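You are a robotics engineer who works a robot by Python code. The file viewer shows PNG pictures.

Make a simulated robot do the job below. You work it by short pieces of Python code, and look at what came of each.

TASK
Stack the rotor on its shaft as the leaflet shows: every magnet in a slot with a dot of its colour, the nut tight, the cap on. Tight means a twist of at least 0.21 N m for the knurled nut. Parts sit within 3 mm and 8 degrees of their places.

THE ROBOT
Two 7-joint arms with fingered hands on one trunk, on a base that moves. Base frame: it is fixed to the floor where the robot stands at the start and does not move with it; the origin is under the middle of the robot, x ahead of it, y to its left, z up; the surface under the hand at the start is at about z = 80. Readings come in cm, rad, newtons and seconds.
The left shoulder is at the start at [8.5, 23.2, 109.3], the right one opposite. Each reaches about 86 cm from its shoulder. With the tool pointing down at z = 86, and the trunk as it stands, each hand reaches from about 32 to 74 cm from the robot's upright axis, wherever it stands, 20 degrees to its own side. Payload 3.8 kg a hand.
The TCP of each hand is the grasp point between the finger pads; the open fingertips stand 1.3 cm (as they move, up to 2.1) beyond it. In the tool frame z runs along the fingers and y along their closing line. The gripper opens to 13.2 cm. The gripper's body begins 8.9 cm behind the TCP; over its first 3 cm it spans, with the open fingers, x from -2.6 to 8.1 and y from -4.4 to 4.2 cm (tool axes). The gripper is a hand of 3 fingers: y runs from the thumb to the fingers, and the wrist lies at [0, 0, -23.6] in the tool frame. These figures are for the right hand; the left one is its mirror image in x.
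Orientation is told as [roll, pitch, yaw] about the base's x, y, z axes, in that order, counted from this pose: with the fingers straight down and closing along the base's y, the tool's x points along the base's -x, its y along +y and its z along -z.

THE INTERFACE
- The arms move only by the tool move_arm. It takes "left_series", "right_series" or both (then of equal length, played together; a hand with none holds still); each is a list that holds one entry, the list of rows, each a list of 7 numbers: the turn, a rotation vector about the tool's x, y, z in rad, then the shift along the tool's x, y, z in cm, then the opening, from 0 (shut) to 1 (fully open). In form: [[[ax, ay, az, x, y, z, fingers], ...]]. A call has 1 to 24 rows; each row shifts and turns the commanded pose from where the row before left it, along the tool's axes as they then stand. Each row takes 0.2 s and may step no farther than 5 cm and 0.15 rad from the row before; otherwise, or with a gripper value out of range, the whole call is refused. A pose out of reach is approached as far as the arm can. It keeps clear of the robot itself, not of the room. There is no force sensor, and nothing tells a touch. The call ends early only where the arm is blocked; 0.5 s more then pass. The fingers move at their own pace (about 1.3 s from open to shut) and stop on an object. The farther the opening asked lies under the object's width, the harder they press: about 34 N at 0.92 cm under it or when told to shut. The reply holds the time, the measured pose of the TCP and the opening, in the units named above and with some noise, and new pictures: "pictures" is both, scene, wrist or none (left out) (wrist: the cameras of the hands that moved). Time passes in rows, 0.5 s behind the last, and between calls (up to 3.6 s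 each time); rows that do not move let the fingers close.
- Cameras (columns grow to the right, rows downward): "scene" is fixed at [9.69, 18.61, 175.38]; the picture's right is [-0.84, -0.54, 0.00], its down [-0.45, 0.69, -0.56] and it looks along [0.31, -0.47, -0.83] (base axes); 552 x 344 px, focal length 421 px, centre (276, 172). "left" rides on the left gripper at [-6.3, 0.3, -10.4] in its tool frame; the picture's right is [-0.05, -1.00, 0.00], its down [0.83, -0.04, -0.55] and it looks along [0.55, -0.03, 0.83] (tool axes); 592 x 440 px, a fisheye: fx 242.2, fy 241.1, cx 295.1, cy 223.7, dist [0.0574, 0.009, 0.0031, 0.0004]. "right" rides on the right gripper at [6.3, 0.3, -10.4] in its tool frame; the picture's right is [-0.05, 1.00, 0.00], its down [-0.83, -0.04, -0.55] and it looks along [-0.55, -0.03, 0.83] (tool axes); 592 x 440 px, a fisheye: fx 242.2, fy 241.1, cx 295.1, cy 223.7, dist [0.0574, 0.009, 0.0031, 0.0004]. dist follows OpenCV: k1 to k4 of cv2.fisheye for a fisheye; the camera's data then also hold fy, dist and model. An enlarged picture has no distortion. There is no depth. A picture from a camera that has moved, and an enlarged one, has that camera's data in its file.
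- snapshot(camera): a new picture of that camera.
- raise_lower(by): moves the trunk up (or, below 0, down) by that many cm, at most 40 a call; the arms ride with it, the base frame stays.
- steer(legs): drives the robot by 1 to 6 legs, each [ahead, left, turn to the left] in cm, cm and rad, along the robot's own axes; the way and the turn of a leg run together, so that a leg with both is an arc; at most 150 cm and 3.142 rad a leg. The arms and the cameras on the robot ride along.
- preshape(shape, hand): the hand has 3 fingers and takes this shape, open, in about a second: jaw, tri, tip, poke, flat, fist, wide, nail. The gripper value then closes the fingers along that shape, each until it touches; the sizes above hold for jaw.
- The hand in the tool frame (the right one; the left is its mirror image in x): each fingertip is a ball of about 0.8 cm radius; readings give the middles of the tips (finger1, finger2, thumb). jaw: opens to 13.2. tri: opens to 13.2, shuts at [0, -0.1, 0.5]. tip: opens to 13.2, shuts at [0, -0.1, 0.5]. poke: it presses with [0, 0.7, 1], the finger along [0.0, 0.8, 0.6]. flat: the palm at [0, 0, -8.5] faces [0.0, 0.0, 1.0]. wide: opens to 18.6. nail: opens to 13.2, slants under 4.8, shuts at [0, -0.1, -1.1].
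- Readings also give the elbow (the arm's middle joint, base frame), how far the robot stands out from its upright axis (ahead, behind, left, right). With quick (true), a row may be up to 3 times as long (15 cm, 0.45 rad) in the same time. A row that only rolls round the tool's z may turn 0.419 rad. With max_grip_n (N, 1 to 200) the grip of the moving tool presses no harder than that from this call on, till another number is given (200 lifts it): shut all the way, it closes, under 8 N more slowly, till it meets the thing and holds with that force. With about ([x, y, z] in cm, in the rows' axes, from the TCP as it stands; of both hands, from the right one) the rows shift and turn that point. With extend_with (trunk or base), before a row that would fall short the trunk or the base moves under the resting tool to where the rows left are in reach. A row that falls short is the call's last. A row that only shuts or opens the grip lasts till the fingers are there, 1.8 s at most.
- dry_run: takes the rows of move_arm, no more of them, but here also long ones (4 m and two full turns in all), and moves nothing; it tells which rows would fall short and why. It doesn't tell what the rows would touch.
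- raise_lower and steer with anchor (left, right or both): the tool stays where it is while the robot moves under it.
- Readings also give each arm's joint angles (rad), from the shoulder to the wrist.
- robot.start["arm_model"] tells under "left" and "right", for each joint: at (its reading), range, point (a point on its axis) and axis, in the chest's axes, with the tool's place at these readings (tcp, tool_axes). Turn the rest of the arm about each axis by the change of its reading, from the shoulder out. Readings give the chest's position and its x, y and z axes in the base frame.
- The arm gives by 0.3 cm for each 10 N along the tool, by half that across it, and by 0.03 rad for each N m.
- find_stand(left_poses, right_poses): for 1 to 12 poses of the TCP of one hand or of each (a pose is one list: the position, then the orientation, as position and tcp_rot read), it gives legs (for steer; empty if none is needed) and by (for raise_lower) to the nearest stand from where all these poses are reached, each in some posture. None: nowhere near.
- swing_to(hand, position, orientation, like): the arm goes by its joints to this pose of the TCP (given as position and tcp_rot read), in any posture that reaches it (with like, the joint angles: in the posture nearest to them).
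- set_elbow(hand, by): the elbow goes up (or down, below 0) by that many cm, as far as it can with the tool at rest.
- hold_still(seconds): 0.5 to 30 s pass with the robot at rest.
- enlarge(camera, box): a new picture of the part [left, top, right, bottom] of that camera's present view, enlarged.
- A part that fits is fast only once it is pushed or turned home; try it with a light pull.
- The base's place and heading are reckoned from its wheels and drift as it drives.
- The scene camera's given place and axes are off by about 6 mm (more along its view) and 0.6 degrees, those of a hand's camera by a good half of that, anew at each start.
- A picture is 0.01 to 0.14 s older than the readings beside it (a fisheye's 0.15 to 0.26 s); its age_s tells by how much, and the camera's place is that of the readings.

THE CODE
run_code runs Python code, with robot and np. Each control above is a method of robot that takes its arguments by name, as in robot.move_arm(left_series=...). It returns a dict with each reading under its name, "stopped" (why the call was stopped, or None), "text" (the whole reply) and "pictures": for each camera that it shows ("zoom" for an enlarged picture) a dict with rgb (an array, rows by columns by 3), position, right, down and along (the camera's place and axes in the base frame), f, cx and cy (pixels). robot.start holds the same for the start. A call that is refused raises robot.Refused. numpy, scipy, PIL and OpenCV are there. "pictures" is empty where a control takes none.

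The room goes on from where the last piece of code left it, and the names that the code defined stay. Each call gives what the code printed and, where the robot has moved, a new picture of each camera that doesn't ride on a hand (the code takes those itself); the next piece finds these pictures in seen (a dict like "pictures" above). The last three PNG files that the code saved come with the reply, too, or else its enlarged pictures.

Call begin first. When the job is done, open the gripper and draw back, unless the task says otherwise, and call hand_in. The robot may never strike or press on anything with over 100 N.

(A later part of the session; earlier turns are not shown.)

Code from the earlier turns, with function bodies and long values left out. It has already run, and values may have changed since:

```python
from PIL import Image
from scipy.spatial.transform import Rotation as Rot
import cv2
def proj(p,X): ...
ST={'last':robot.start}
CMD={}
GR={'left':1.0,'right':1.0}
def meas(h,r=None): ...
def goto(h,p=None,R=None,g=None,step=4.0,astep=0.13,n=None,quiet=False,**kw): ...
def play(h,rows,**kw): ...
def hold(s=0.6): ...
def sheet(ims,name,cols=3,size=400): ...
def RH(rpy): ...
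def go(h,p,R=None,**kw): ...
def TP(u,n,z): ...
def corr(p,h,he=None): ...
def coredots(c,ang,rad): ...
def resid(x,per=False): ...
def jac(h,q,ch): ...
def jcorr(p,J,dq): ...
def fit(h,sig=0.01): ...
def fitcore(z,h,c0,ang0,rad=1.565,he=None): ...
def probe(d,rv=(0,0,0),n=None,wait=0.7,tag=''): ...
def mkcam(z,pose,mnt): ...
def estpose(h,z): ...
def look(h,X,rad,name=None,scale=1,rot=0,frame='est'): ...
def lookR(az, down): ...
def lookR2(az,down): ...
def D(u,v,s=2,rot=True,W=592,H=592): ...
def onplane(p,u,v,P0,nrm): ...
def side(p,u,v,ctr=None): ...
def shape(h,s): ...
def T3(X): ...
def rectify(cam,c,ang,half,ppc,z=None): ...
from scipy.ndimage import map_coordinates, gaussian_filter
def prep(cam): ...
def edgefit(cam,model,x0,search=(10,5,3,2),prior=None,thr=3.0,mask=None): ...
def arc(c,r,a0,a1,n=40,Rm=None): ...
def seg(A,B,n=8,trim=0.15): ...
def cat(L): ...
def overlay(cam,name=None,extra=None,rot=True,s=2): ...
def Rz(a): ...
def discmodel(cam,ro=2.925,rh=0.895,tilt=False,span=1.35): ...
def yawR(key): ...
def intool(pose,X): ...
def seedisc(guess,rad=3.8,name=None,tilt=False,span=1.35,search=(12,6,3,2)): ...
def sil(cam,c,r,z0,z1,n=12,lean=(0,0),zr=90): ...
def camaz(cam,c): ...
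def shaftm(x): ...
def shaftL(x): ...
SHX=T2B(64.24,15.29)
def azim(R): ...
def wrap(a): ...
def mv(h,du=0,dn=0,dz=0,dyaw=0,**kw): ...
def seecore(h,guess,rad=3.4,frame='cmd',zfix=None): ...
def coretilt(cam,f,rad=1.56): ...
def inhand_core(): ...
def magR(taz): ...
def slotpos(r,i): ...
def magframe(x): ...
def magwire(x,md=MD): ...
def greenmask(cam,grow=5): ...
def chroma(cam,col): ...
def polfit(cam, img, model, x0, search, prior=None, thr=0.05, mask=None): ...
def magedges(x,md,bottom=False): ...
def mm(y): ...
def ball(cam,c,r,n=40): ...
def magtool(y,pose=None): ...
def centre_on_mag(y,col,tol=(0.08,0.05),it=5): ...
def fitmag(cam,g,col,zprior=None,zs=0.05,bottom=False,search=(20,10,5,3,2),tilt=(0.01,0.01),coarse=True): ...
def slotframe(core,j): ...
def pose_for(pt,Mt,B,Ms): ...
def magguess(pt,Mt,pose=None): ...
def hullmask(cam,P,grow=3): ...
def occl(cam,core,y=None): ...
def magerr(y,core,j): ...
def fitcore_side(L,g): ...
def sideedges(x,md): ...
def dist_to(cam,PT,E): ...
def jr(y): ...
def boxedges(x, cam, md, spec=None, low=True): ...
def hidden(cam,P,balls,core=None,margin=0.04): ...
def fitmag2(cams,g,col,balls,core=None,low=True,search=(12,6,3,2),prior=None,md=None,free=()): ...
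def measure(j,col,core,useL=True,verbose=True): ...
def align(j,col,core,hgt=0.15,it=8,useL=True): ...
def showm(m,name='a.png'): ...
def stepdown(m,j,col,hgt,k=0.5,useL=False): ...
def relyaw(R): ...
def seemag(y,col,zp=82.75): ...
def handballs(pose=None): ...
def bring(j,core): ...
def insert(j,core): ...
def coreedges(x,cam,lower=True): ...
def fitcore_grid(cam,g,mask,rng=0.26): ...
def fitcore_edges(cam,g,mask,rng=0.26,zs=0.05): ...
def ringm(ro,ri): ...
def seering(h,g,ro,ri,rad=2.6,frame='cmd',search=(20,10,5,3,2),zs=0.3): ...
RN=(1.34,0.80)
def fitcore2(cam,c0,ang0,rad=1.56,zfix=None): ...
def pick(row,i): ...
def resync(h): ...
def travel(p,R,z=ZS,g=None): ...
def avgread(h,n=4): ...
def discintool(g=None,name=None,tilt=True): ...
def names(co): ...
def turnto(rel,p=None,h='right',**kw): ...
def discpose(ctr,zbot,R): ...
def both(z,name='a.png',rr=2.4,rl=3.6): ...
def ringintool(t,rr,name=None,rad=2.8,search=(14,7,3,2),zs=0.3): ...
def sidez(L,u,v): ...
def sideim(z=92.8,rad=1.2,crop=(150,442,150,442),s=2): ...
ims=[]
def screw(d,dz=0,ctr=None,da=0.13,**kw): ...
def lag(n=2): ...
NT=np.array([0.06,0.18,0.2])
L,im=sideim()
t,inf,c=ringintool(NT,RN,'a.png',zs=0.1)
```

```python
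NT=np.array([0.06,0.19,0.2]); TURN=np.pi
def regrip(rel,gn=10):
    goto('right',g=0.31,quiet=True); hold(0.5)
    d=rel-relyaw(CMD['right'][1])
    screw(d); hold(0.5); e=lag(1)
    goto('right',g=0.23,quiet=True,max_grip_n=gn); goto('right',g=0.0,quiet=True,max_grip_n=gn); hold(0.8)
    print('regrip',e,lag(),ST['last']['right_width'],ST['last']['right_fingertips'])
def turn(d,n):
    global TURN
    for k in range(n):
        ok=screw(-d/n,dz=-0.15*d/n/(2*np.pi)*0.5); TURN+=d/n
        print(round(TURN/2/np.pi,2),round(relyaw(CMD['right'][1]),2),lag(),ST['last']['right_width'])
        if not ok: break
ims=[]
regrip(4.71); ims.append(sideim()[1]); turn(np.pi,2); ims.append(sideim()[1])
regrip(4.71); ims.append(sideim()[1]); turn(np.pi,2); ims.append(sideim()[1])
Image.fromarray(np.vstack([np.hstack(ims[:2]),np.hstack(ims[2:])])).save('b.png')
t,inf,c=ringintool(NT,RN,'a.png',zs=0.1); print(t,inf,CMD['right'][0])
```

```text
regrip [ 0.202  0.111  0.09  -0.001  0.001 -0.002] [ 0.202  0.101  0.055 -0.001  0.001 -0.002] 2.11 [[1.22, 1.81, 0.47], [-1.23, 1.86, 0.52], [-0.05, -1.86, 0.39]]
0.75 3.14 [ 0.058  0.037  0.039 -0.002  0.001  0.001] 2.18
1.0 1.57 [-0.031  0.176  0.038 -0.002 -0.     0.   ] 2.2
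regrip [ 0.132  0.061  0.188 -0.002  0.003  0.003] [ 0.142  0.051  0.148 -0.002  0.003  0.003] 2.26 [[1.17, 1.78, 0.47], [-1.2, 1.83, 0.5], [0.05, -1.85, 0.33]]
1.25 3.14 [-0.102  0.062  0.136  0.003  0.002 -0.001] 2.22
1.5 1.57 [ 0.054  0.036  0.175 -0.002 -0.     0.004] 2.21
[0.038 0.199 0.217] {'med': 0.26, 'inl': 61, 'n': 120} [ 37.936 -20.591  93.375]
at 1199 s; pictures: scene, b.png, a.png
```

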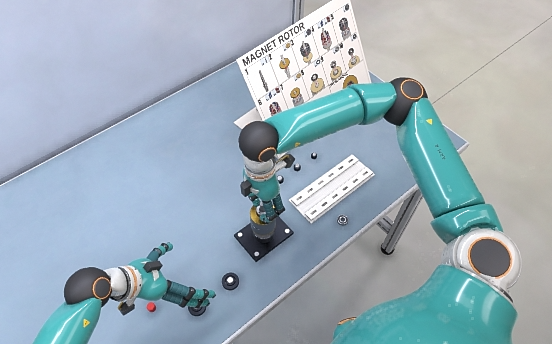

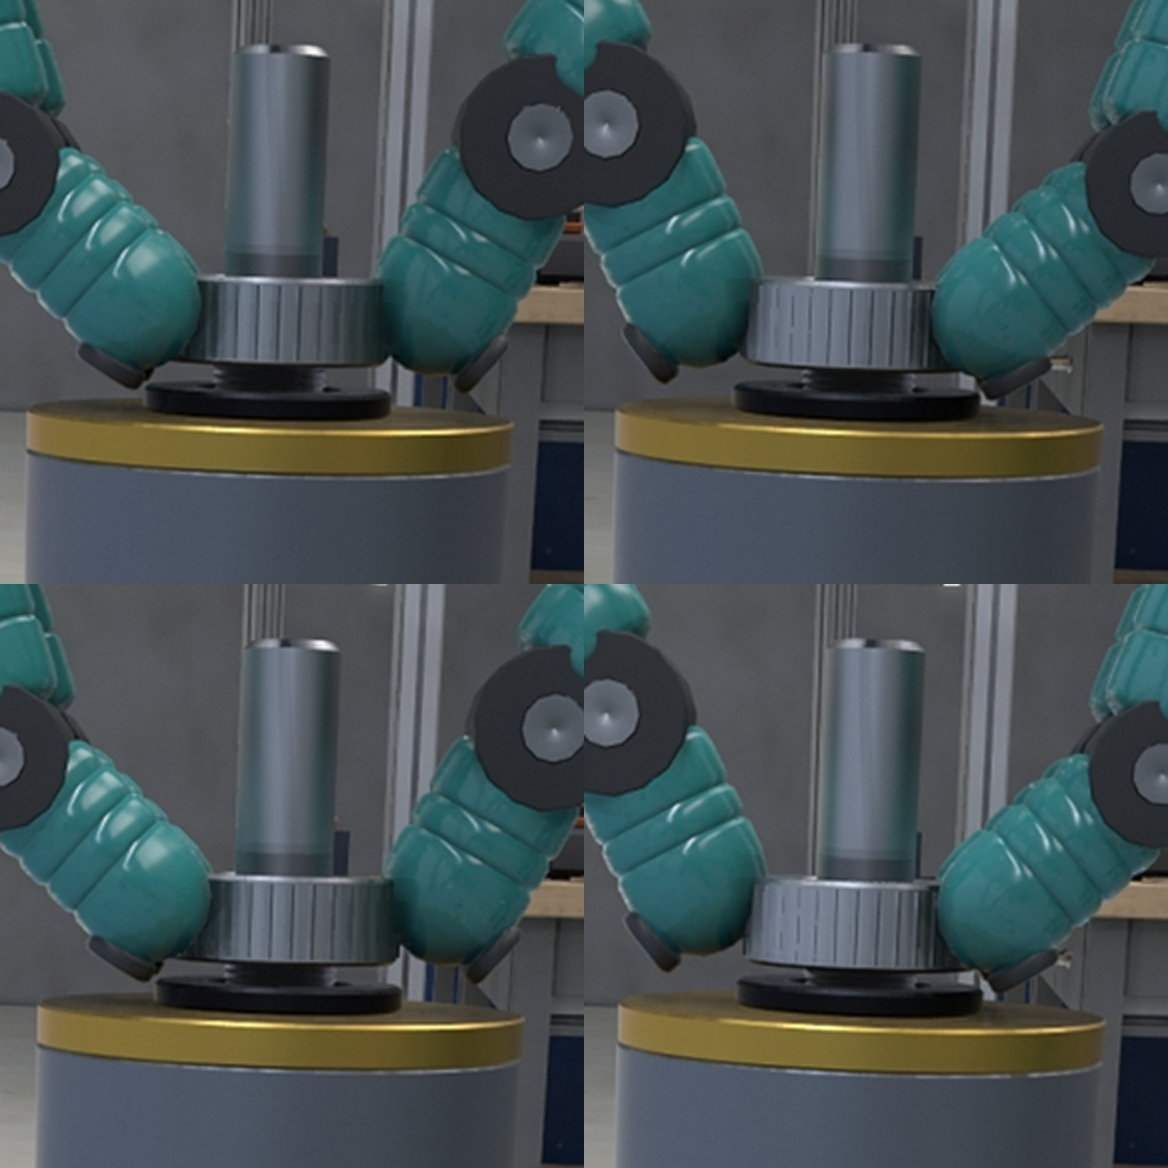

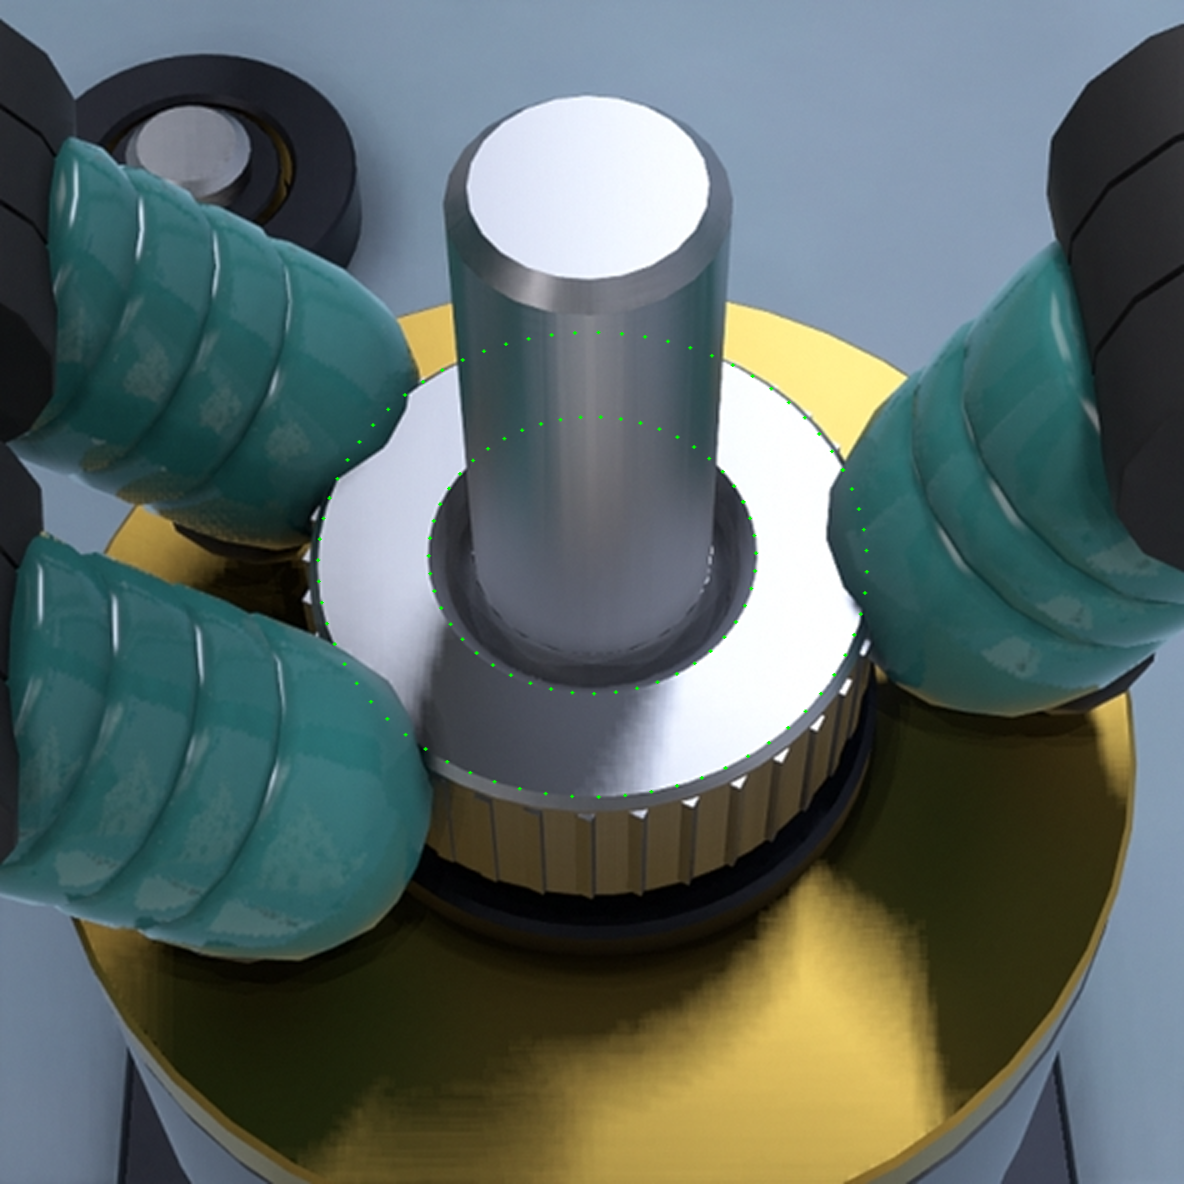

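```python
def knurl(show_=False):
    t,inf,c=ringintool(NT,RN,zs=0.1,search=(14,7,3,2)); p,R=CMD['right']
    g=np.asarray(c['rgb']).astype(float).mean(2); a=np.linspace(-0.95,0.35,260); rows=[]
    for dz in np.linspace(0.25,0.8,10):
        X=np.c_[t[0]+1.41*np.cos(a),t[1]+1.41*np.sin(a),np.full_like(a,t[2]+dz)]@R.T+p; uv=proj(c,X)
        rows.append(map_coordinates(g,[uv[:,1],uv[:,0]],order=1))
    s=np.mean(rows,0); from scipy.ndimage import gaussian_filter1d as gf
    e=np.abs(np.gradient(gf(s,1.0))); e=e/(gf(e,20)+1e-6); z=np.sum((e-e.mean())*np.hanning(len(a))*np.exp(-36j*a))
    if show_: return np.angle(z)/36,t,np.array(rows)
    return np.angle(z)/36,t
def gap():
    L=look('left',np.r_[SHX,92.4],1.2); g=np.asarray(L['rgb']).astype(float)
    zs=np.arange(91.0,93.6,0.01); nr=np.r_[L['position'][:2]-SHX,0]; nr/=np.linalg.norm(nr); tt=np.array([-nr[1],nr[0],0])
    pr=np.mean([map_coordinates(g.mean(2),proj(L,np.r_[SHX,0]+1.42*nr+o*tt+zs[:,None]*[0,0,1])[:,::-1].T,order=1) for o in np.linspace(-0.3,0.3,13)],0)
    return zs,pr,L
def turn(d,n):
    global TURN
    for k in range(n):
        ok=screw(-d/n,dz=-0.1*d/n/(2*np.pi)*0.3); TURN+=d/n
        e=lag(); ph,t=knurl()
        print(round(TURN/2/np.pi,2),round(relyaw(CMD['right'][1]),2),e,ST['last']['right_width'],'ph %.3f'%ph,t)
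        if not ok: break
ims=[]
regrip(4.71); print(knurl()); ims.append(sideim()[1]); turn(np.pi,4); ims.append(sideim()[1])
regrip(4.71); print(knurl()); ims.append(sideim()[1]); turn(np.pi,4); ims.append(sideim()[1])
Image.fromarray(np.vstack([np.hstack(ims[:2]),np.hstack(ims[2:])])).save('b.png')
```

```text
regrip [ 0.132  0.171  0.165  0.004 -0.    -0.003] [ 0.122  0.116  0.22   0.004 -0.002 -0.003] 2.12 [[1.22, 1.71, 0.53], [-1.21, 1.75, 0.42], [0.03, -1.85, 0.35]]
(np.float64(-0.07935208544159494), array([-0.039,  0.188,  0.201]))
1.63 3.92 [ 0.039  0.166  0.289  0.001 -0.005  0.004] 2.14 ph -0.064 [-0.047  0.191  0.192]
1.75 3.14 [ 0.063  0.027  0.183 -0.003  0.001 -0.001] 2.13 ph -0.062 [-0.068  0.184  0.249]
1.88 2.35 [ 0.142  0.156  0.186 -0.004 -0.002  0.001] 2.13 ph -0.052 [-0.065  0.184  0.261]
2.0 1.57 [ 0.129  0.031  0.2   -0.001 -0.002  0.002] 2.15 ph -0.038 [-0.074  0.193  0.32 ]
regrip [ 0.192  0.241  0.25  -0.003 -0.001  0.001] [ 0.202  0.231  0.23  -0.003 -0.001  0.001] 2.29 [[1.19, 1.72, 0.52], [-1.24, 2.08, 0.51], [0.0, -1.97, 0.32]]
(np.float64(-0.061058264784748725), array([0.046, 0.2  , 0.039]))
2.13 3.92 [ 0.039  0.161  0.179 -0.002  0.001  0.005] 2.18 ph -0.018 [-0.134  0.218  0.296]
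2.25 3.14 [ 0.038  0.087  0.238  0.004 -0.005 -0.001] 2.1 ph -0.020 [-0.114  0.22   0.262]
2.38 2.35 [ 0.127  0.311  0.271 -0.     0.002 -0.002] 2.13 ph -0.001 [-0.134  0.25   0.301]
2.5 1.57 [ 0.024  0.181  0.17  -0.002  0.003 -0.002] 2.14 ph 0.000 [-0.107  0.218  0.273]
at 1248 s; pictures: scene, b.png
```

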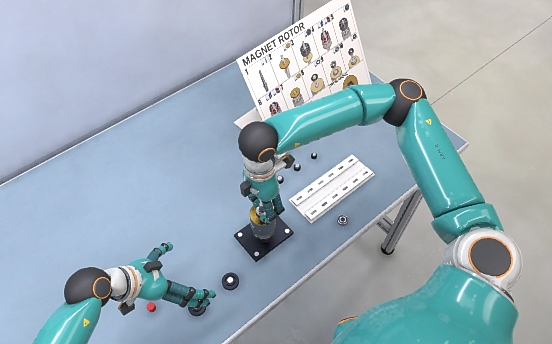

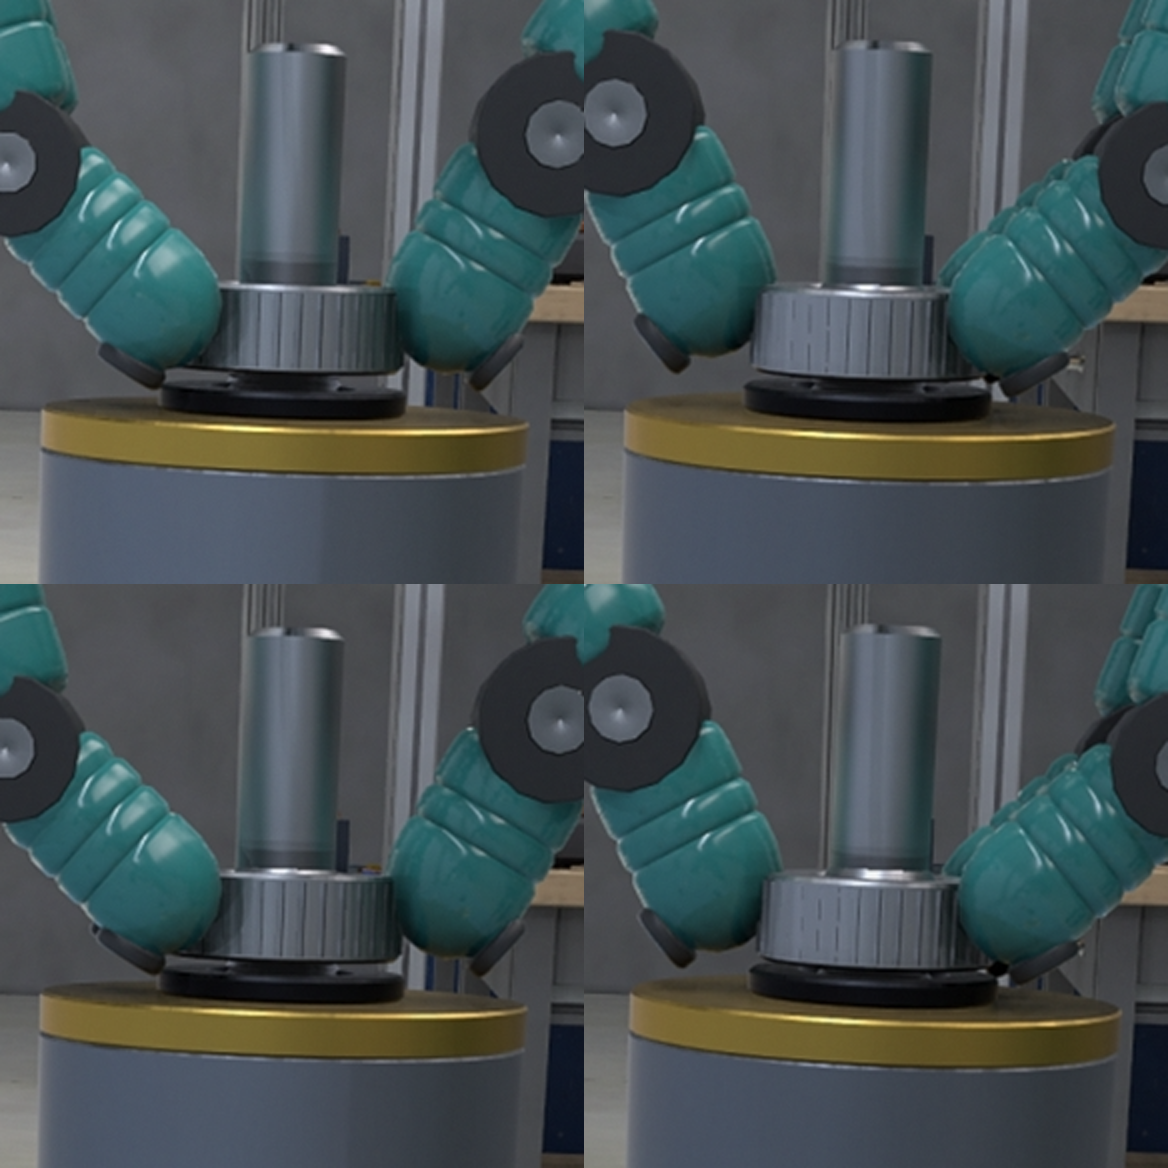

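```python
def recentre(tgt=(0.0,0.19),zt=None):
    global NT
    hold(0.6); t,inf,c=ringintool(NT,RN,zs=0.1,search=(20,10,5,3,2)); p,R=CMD['right']
    d=R@np.r_[t[0]-tgt[0],t[1]-tgt[1],0 if zt is None else t[2]-zt]
    goto('right',p+d,quiet=True); hold(0.6); t2,inf,c=ringintool(np.r_[tgt,t[2]],RN,zs=0.1); print('recentre',t,t2,inf); NT=np.r_[tgt,t2[2]]
def regrip(rel,gn=10):
    global NT
    goto('right',g=0.31,quiet=True); hold(0.5)
    screw(rel-relyaw(CMD['right'][1])); recentre()
    goto('right',g=0.23,quiet=True,max_grip_n=gn); goto('right',g=0.0,quiet=True,max_grip_n=gn); hold(0.8)
    ph,t=knurl(); NT=t.copy()
    print('regrip',lag(),ST['last']['right_width'],ST['last']['right_fingertips'],'ph %.3f'%ph,t)
NT=np.array([0,0.19,0.27]); ims=[]
regrip(4.71); ims.append(sideim()[1]); turn(np.pi,4); ims.append(sideim()[1])
Image.fromarray(np.hstack(ims)).save('b.png')
```

```text
recentre [-0.136  0.181  0.086] [-0.265  0.239  0.313] {'med': 0.22, 'inl': 88, 'n': 120}
regrip [ 0.176  0.464  0.335  0.003  0.001 -0.002] 1.94 [[1.27, 1.58, 0.57], [-1.18, 1.98, 0.51], [0.08, -1.81, 0.43]] ph -0.029 [ 0.271  0.177 -0.173]
2.63 3.92 [ 0.307  0.147  0.219  0.     0.    -0.003] 1.99 ph -0.043 [ 0.317  0.179 -0.292]
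2.75 3.14 [ 0.39   0.019  0.188 -0.004 -0.004 -0.006] 1.99 ph -0.056 [ 0.252  0.233 -0.133]
2.88 2.35 [ 0.183 -0.183  0.146 -0.005  0.002 -0.008] 1.79 ph 0.020 [-0.218  0.272  0.375]
3.0 1.57 [-0.09  -0.195  0.17  -0.006  0.006 -0.007] 1.75 ph 0.011 [-0.168  0.252  0.373]
at 1272 s; pictures: scene, b.png
```

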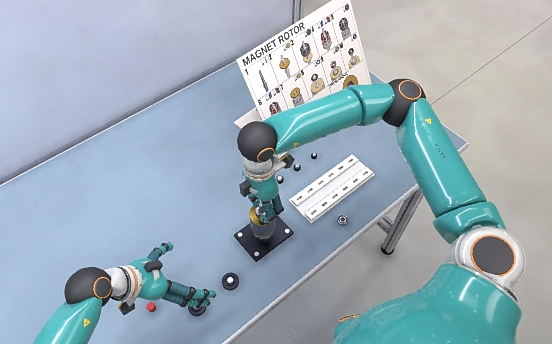

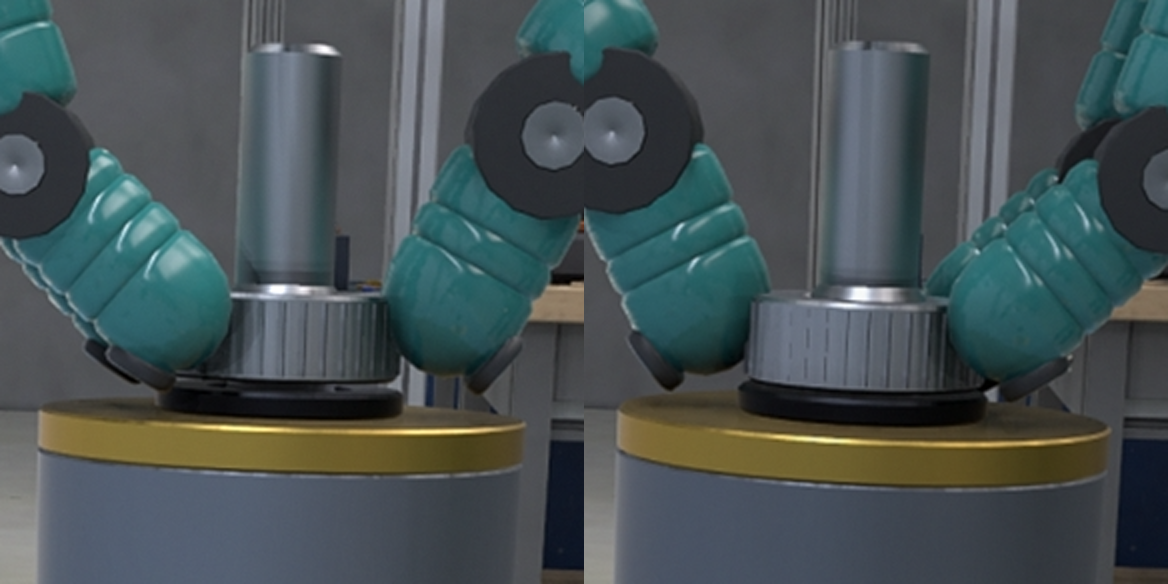

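```python
goto('right',g=0.33,quiet=True); hold(1.0); print(lag())
t,inf,c=ringintool(np.array([0,0.19,0.3]),RN,'a.png',zs=0.02,search=(20,10,5,3,2)); print(t,inf)
L=look('left',np.r_[SHX,88],6,'b.png',1.5,180)
```

```text
[ 0.085  0.285  0.23   0.002  0.006 -0.002]
[0.166 0.126 0.201] {'med': 0.72, 'inl': 17, 'n': 120}
at 1275 s; pictures: scene, a.png, b.png
```

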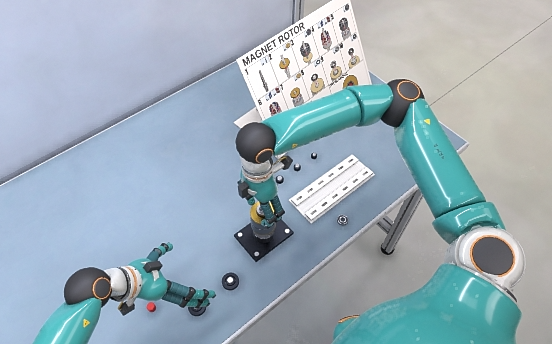

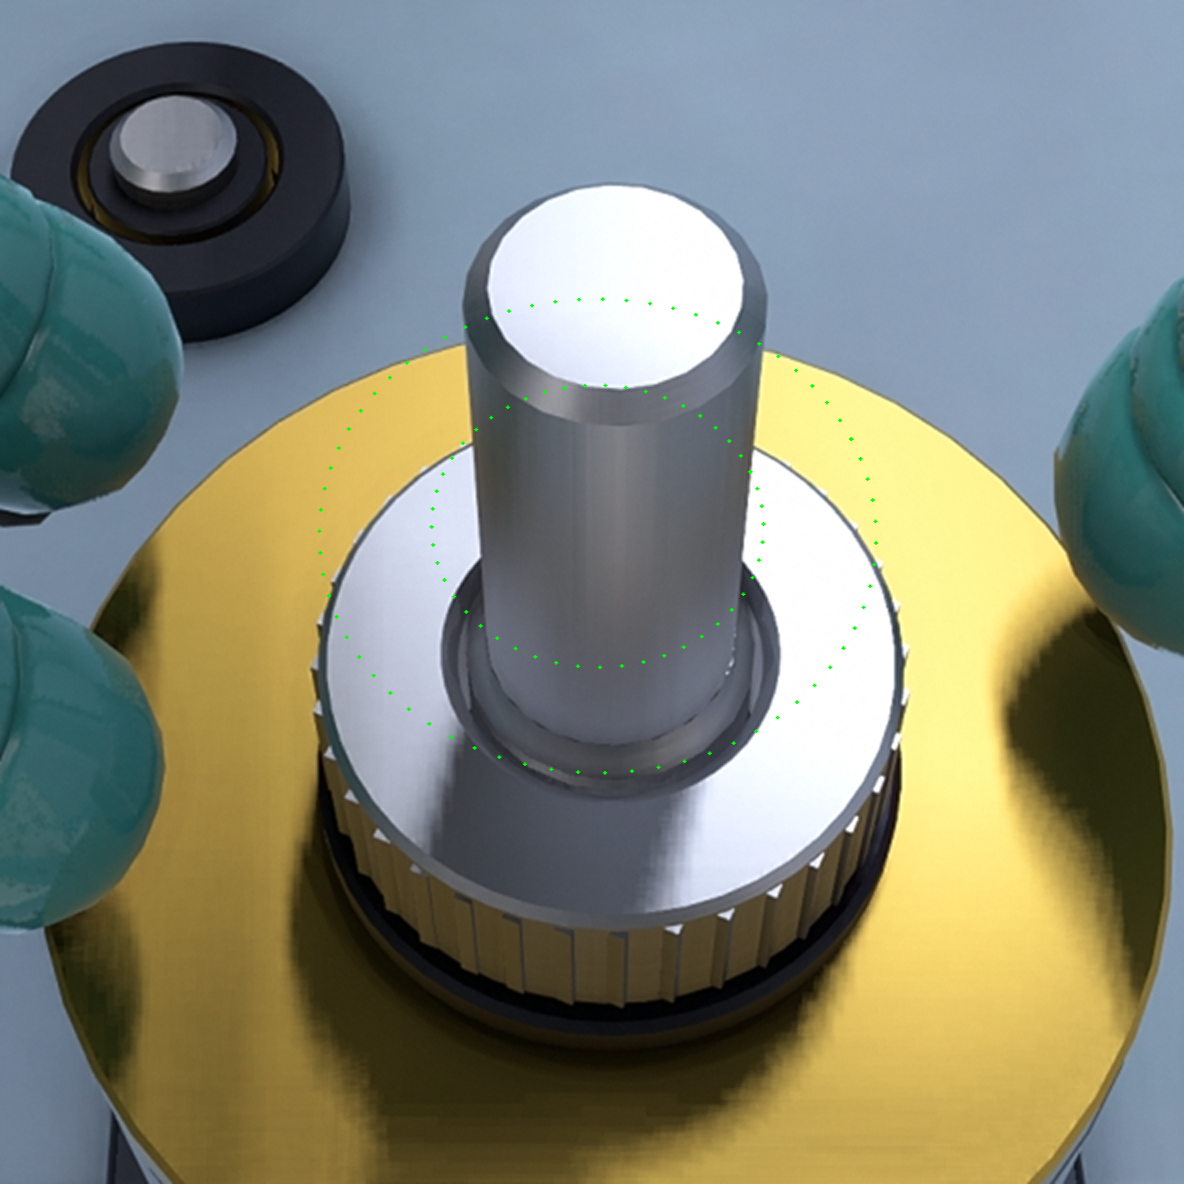

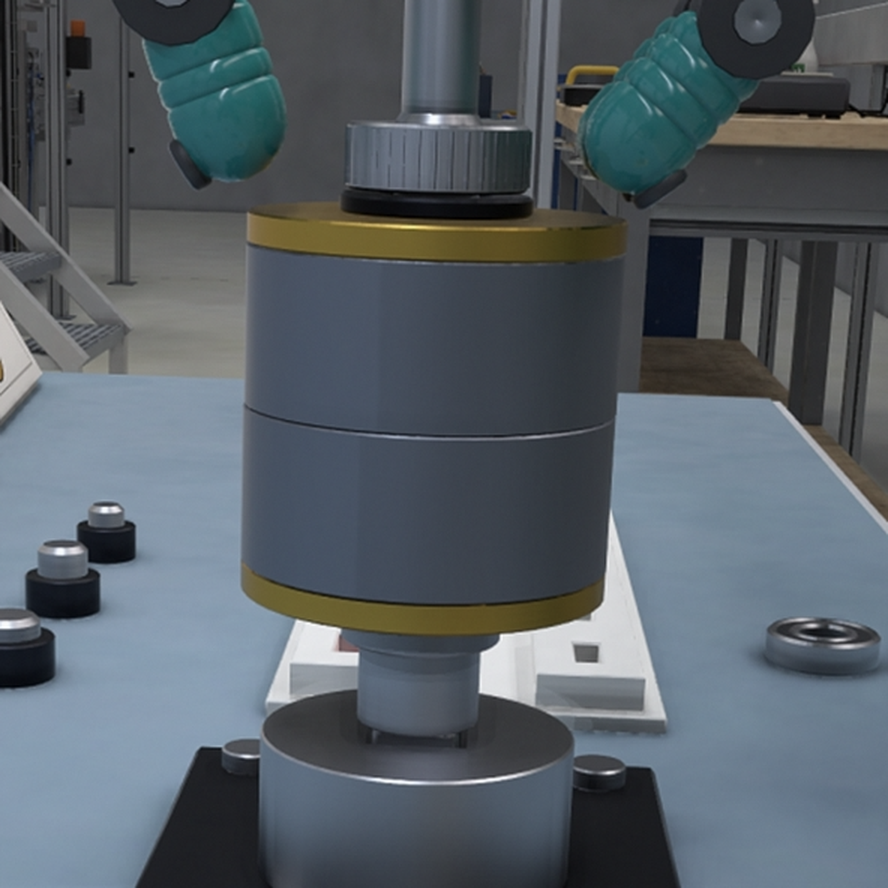

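```python
def axisfit(name=None,zn=92.98,guess=None,parts=('tip','nut','disc'),search=(16,8,4,2)):
    # returns the nut-top centre in the tool frame
    pm,Rm=meas('right'); p,R=CMD['right']
    t0=intool((pm,Rm),np.r_[SHX,zn]) if guess is None else guess
    X0=p+R@t0; c=look('right',X0+[0,0,0.8],3.0,frame='cmd'); al=X0-c['position']; far=np.arctan2(al[1],al[0])
    def m(x):
        Ls=[]
        if 'tip' in parts: Ls.append(arc(x[:3]+[0,0,96.05-zn],0.48,0,2*np.pi,40))
        if 'nut' in parts: Ls.append(arc(x[:3],1.34,far+0.8,far+2*np.pi-0.8,60))
        if 'disc' in parts: Ls+=[arc(x[:3]+[0,0,91.72-zn],2.925,far+0.35,far+1.0,14),arc(x[:3]+[0,0,91.72-zn],2.925,far-1.0,far-0.35,14)]
        return cat(Ls)
    best=None
    for o in [(0,0),(0.15,0),(-0.15,0),(0,0.15),(0,-0.15)]:
        f,inf=edgefit(c,m,X0+R@np.r_[o,0],search=search,prior=lambda x:[(x[2]-X0[2])/0.1],mask=greenmask(c,3))
        if best is None or inf['inl']>best[1]['inl']: best=(f,inf,c['fit'])
    f,inf,c['fit']=best
    if name: overlay(c,name)
    return intool(CMD['right'],f),inf,c,t0
t,inf,c,t0=axisfit('a.png'); print(t,inf,t0)
```

```text
[0.763 0.112 0.619] {'med': 0.41, 'inl': 59, 'n': 128} [0.722 0.101 0.581]
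at 1275 s; pictures: a.png
```

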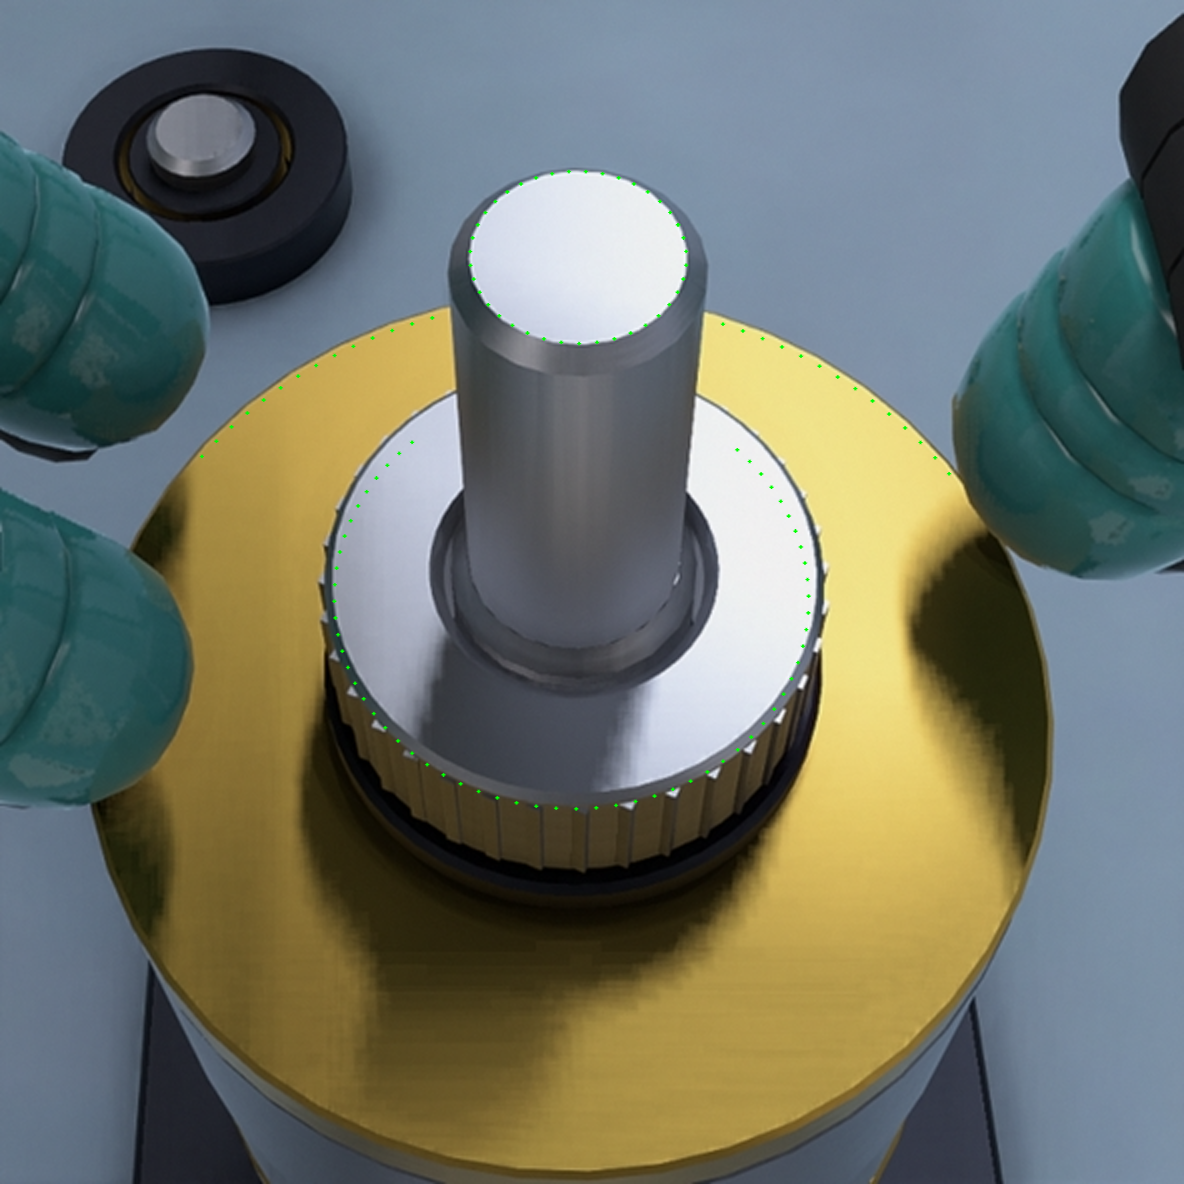

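```python
p,R=CMD['right']; X0=p+R@np.array([0.75,0.11,0.4]); al=X0-c['position']; far=np.arctan2(al[1],al[0])
def m_(x): return cat([arc(x[:3]+[0,0,x[3]],x[5],0,2*np.pi,40),arc(x[:3],1.34,far+0.8,far+2*np.pi-0.8,60),arc(x[:3],0.8,far+1.2,far+2*np.pi-1.2,30),arc(x[:3]+[0,0,x[4]],2.925,far+0.35,far+1.0,14),arc(x[:3]+[0,0,x[4]],2.925,far-1.0,far-0.35,14)])
f,inf=edgefit(c,m_,np.r_[X0,2.87,-1.33,0.48],search=(8,4,2)); print(intool(CMD['right'],f[:3]),f[3:],inf); overlay(c,'a.png')
```

```text
[0.79  0.105 0.342] [ 2.822 -1.434  0.479] {'med': 0.44, 'inl': 140, 'n': 158}
at 1275 s; pictures: a.png
```

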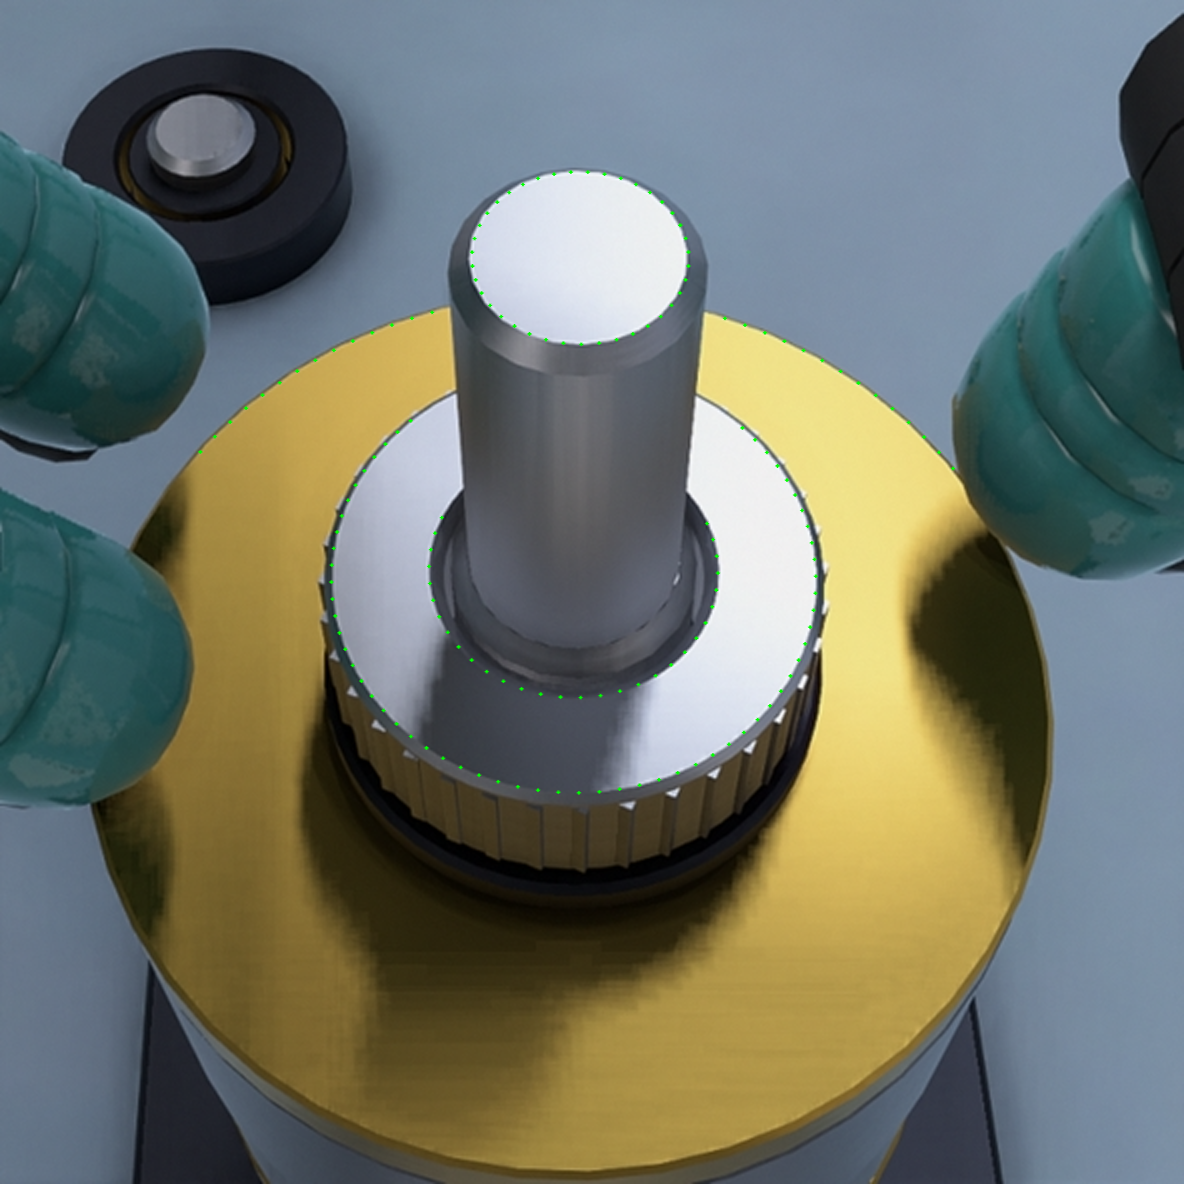

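```python
def axisfit(name=None,guess=None,search=(14,7,3,2),multi=True):
    pm,Rm=meas('right'); p,R=CMD['right']
    t0=intool((pm,Rm),np.r_[SHX,93.17]) if guess is None else guess
    X0=p+R@t0; c=look('right',X0+[0,0,0.8],3.0,frame='cmd'); al=X0-c['position']; far=np.arctan2(al[1],al[0])
    def m(x): return cat([arc(x[:3]+[0,0,x[3]],0.479,0,2*np.pi,40),arc(x[:3],1.34,far+0.8,far+2*np.pi-0.8,60),arc(x[:3],0.8,far+1.2,far+2*np.pi-1.2,30),arc(x[:3]+[0,0,x[3]-4.256],2.925,far+0.35,far+0.8,12),arc(x[:3]+[0,0,x[3]-4.256],2.925,far-0.8,far-0.35,12)])
    best=None
    for o in ([(0,0),(0.15,0),(-0.15,0),(0,0.15),(0,-0.15)] if multi else [(0,0)]):
        f,inf=edgefit(c,m,np.r_[X0+R@np.r_[o,0],2.85],search=search,prior=lambda x:[(x[2]-X0[2])/0.1,(x[3]-2.85)/0.04],mask=greenmask(c,3))
        if best is None or inf['inl']>best[1]['inl']: best=(f,inf,c['fit'])
    f,inf,c['fit']=best; inf['tip']=round(f[3],2)
    if name: overlay(c,name)
    return intool(CMD['right'],f[:3]),inf,c
def recentre(tgt=(0.0,0.19,0.25)):
    global NT
    for it in range(3):
        hold(0.6); t,inf,c=axisfit(); p,R=CMD['right']; d=t-np.array(tgt); print('  centre',t,inf)
        if np.abs(d).max()<0.06 or it==2: break
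        assert inf['inl']>70
        goto('right',p+R@d,quiet=True)
    NT=t.copy()
def knurl(name=None):
    t,inf,c=axisfit(name,guess=NT); p,R=CMD['right']
    g=np.asarray(c['rgb']).astype(float).mean(2); a=np.linspace(-0.95,0.35,260); rows=[]
    for dz in np.linspace(0.25,0.8,10):
        X=np.c_[t[0]+1.41*np.cos(a),t[1]+1.41*np.sin(a),np.full_like(a,t[2]+dz)]@R.T+p; uv=proj(c,X)
        rows.append(map_coordinates(g,[uv[:,1],uv[:,0]],order=1))
    s=np.mean(rows,0); from scipy.ndimage import gaussian_filter1d as gf
    e=np.abs(np.gradient(gf(s,1.0))); e=e/(gf(e,20)+1e-6); z=np.sum((e-e.mean())*np.hanning(len(a))*np.exp(-36j*a))
    return np.angle(z)/36,np.r_[t,inf['inl'],inf['tip']]
def regrip(rel,gn=10):
    global NT
    goto('right',g=0.31,quiet=True); hold(0.5)
    if abs(rel-relyaw(CMD['right'][1]))>0.01: screw(rel-relyaw(CMD['right'][1]))
    recentre(); e0=lag()
    goto('right',g=0.23,quiet=True,max_grip_n=gn); goto('right',g=0.0,quiet=True,max_grip_n=gn); hold(0.8)
    ph,t=knurl('a.png')
    print('regrip',e0,lag(),ST['last']['right_width'],ST['last']['right_fingertips'],'ph %.3f'%ph,t)
recentre(); NT=np.array([0,0.19,0.25]); regrip(4.71); NT=np.array([0,0.19,0.25])
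Image.fromarray(sideim()[1]).save('b.png')
```

```text
centre [0.788 0.101 0.355] {'med': 0.27, 'inl': 137, 'n': 154, 'tip': np.float64(2.83)}
  centre [0.056 0.164 0.279] {'med': 0.29, 'inl': 140, 'n': 154, 'tip': np.float64(2.83)}
  centre [0.051 0.101 0.334] {'med': 0.24, 'inl': 123, 'n': 154, 'tip': np.float64(2.82)}
  centre [-0.021  0.183  0.226] {'med': 0.23, 'inl': 121, 'n': 154, 'tip': np.float64(2.82)}
regrip [ 0.199  0.393  0.208  0.     0.    -0.004] [ 0.199  0.393  0.183 -0.    -0.001 -0.004] 2.08 [[1.15, 1.8, 0.5], [-1.22, 1.9, 0.45], [0.04, -1.84, 0.43]] ph -0.039 [-0.031  0.213  0.206 98.     2.82 ]
at 1290 s; pictures: scene, a.png, b.png
```

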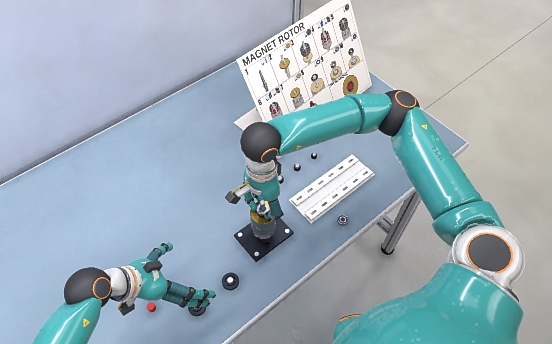

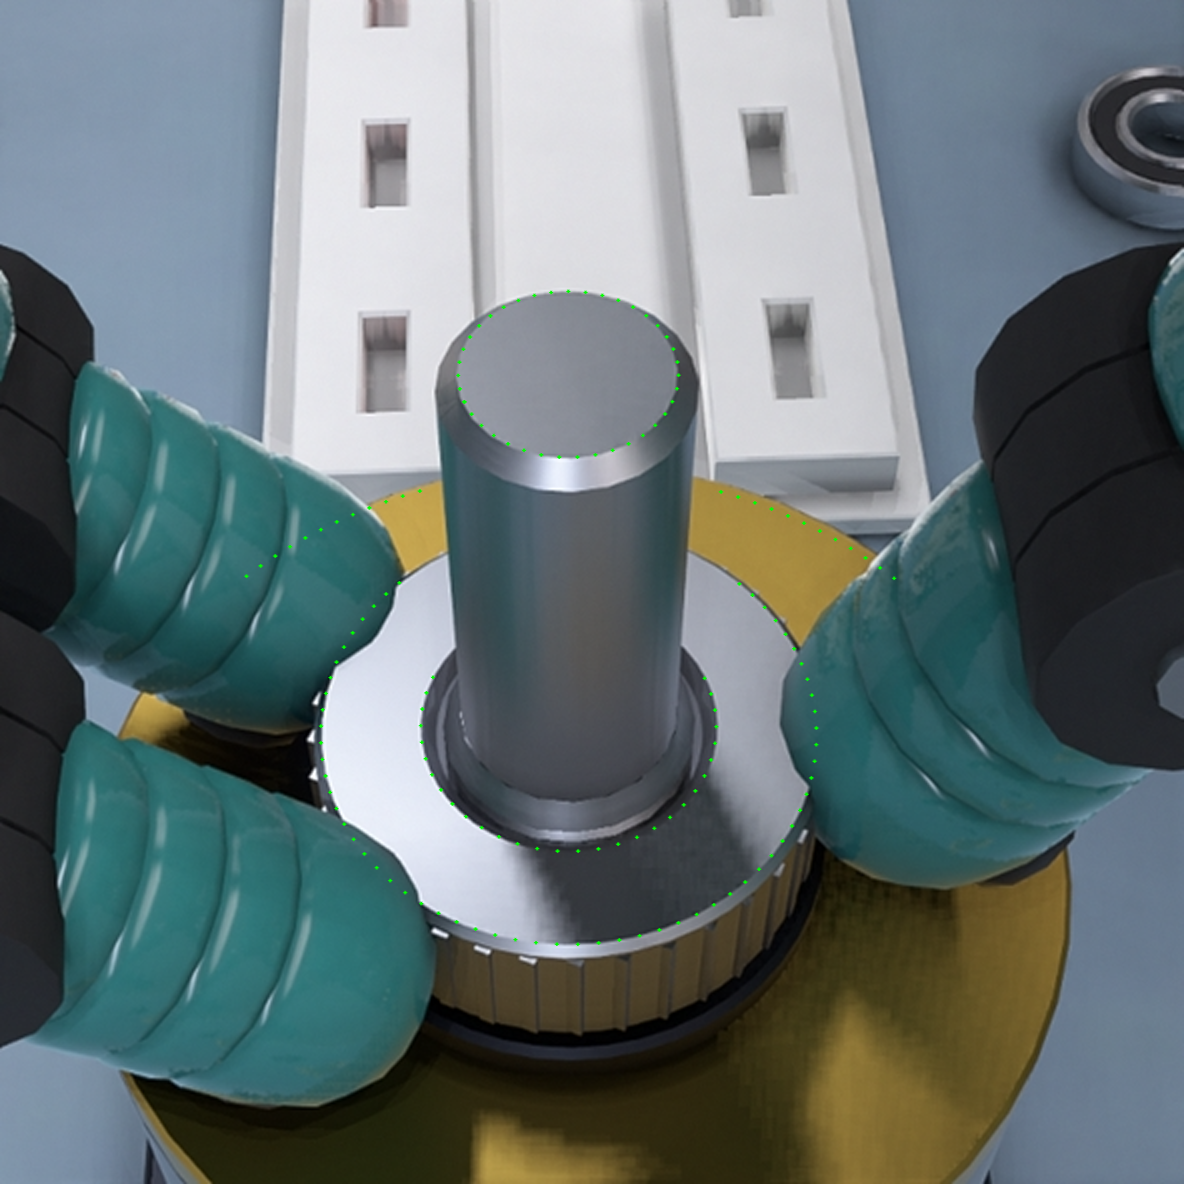

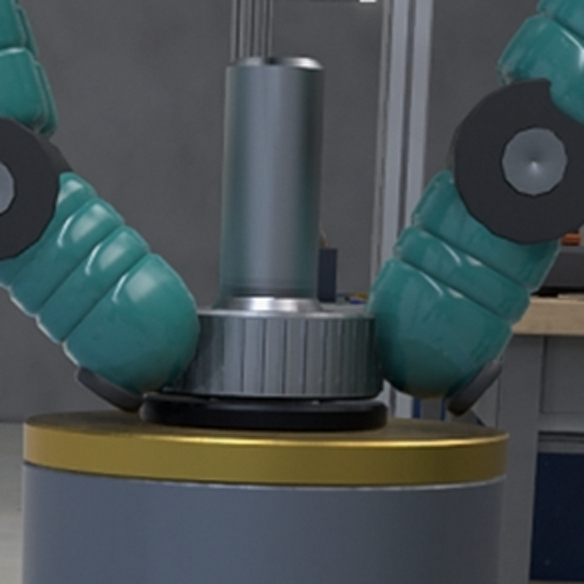

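```python
NT=np.array([-0.02,0.2,0.22])
turn(np.pi,8)
Image.fromarray(sideim()[1]).save('b.png'); print(knurl('a.png'))
```

```text
3.06 4.32 [ 0.285  0.278  0.18   0.001 -0.005  0.002] 2.08 ph -0.028 [-0.032  0.221  0.192 95.     2.82 ]
3.13 3.92 [ 0.279  0.276  0.187  0.004 -0.005  0.   ] 2.02 ph -0.032 [ -0.034   0.207   0.222 103.      2.84 ]
3.19 3.53 [ 0.282  0.321  0.204  0.001 -0.006  0.003] 2.02 ph -0.035 [ -0.025   0.207   0.21  104.      2.84 ]
3.25 3.14 [ 0.245  0.303  0.251  0.004 -0.002  0.001] 2.02 ph -0.031 [-0.028  0.205  0.204 85.     2.86 ]
3.31 2.75 [ 0.22   0.267  0.243  0.003 -0.005  0.001] 2.02 ph -0.033 [-0.036  0.193  0.223 99.     2.87 ]
3.38 2.35 [ 0.218  0.358  0.259  0.001 -0.008  0.005] 1.97 ph -0.038 [-0.038  0.199  0.233 97.     2.87 ]
3.44 1.96 [ 0.193  0.245  0.271  0.004 -0.001  0.004] 1.97 ph -0.031 [ -0.043   0.205   0.232 101.      2.9  ]
3.5 1.57 [ 0.28   0.332  0.163  0.001 -0.003  0.005] 1.97 ph -0.031 [-0.071  0.196  0.296 84.     2.93 ]
(np.float64(-0.030722438708465027), array([-0.062,  0.198,  0.277, 85.   ,  2.92 ]))
at 1307 s; pictures: scene, b.png, a.png
```

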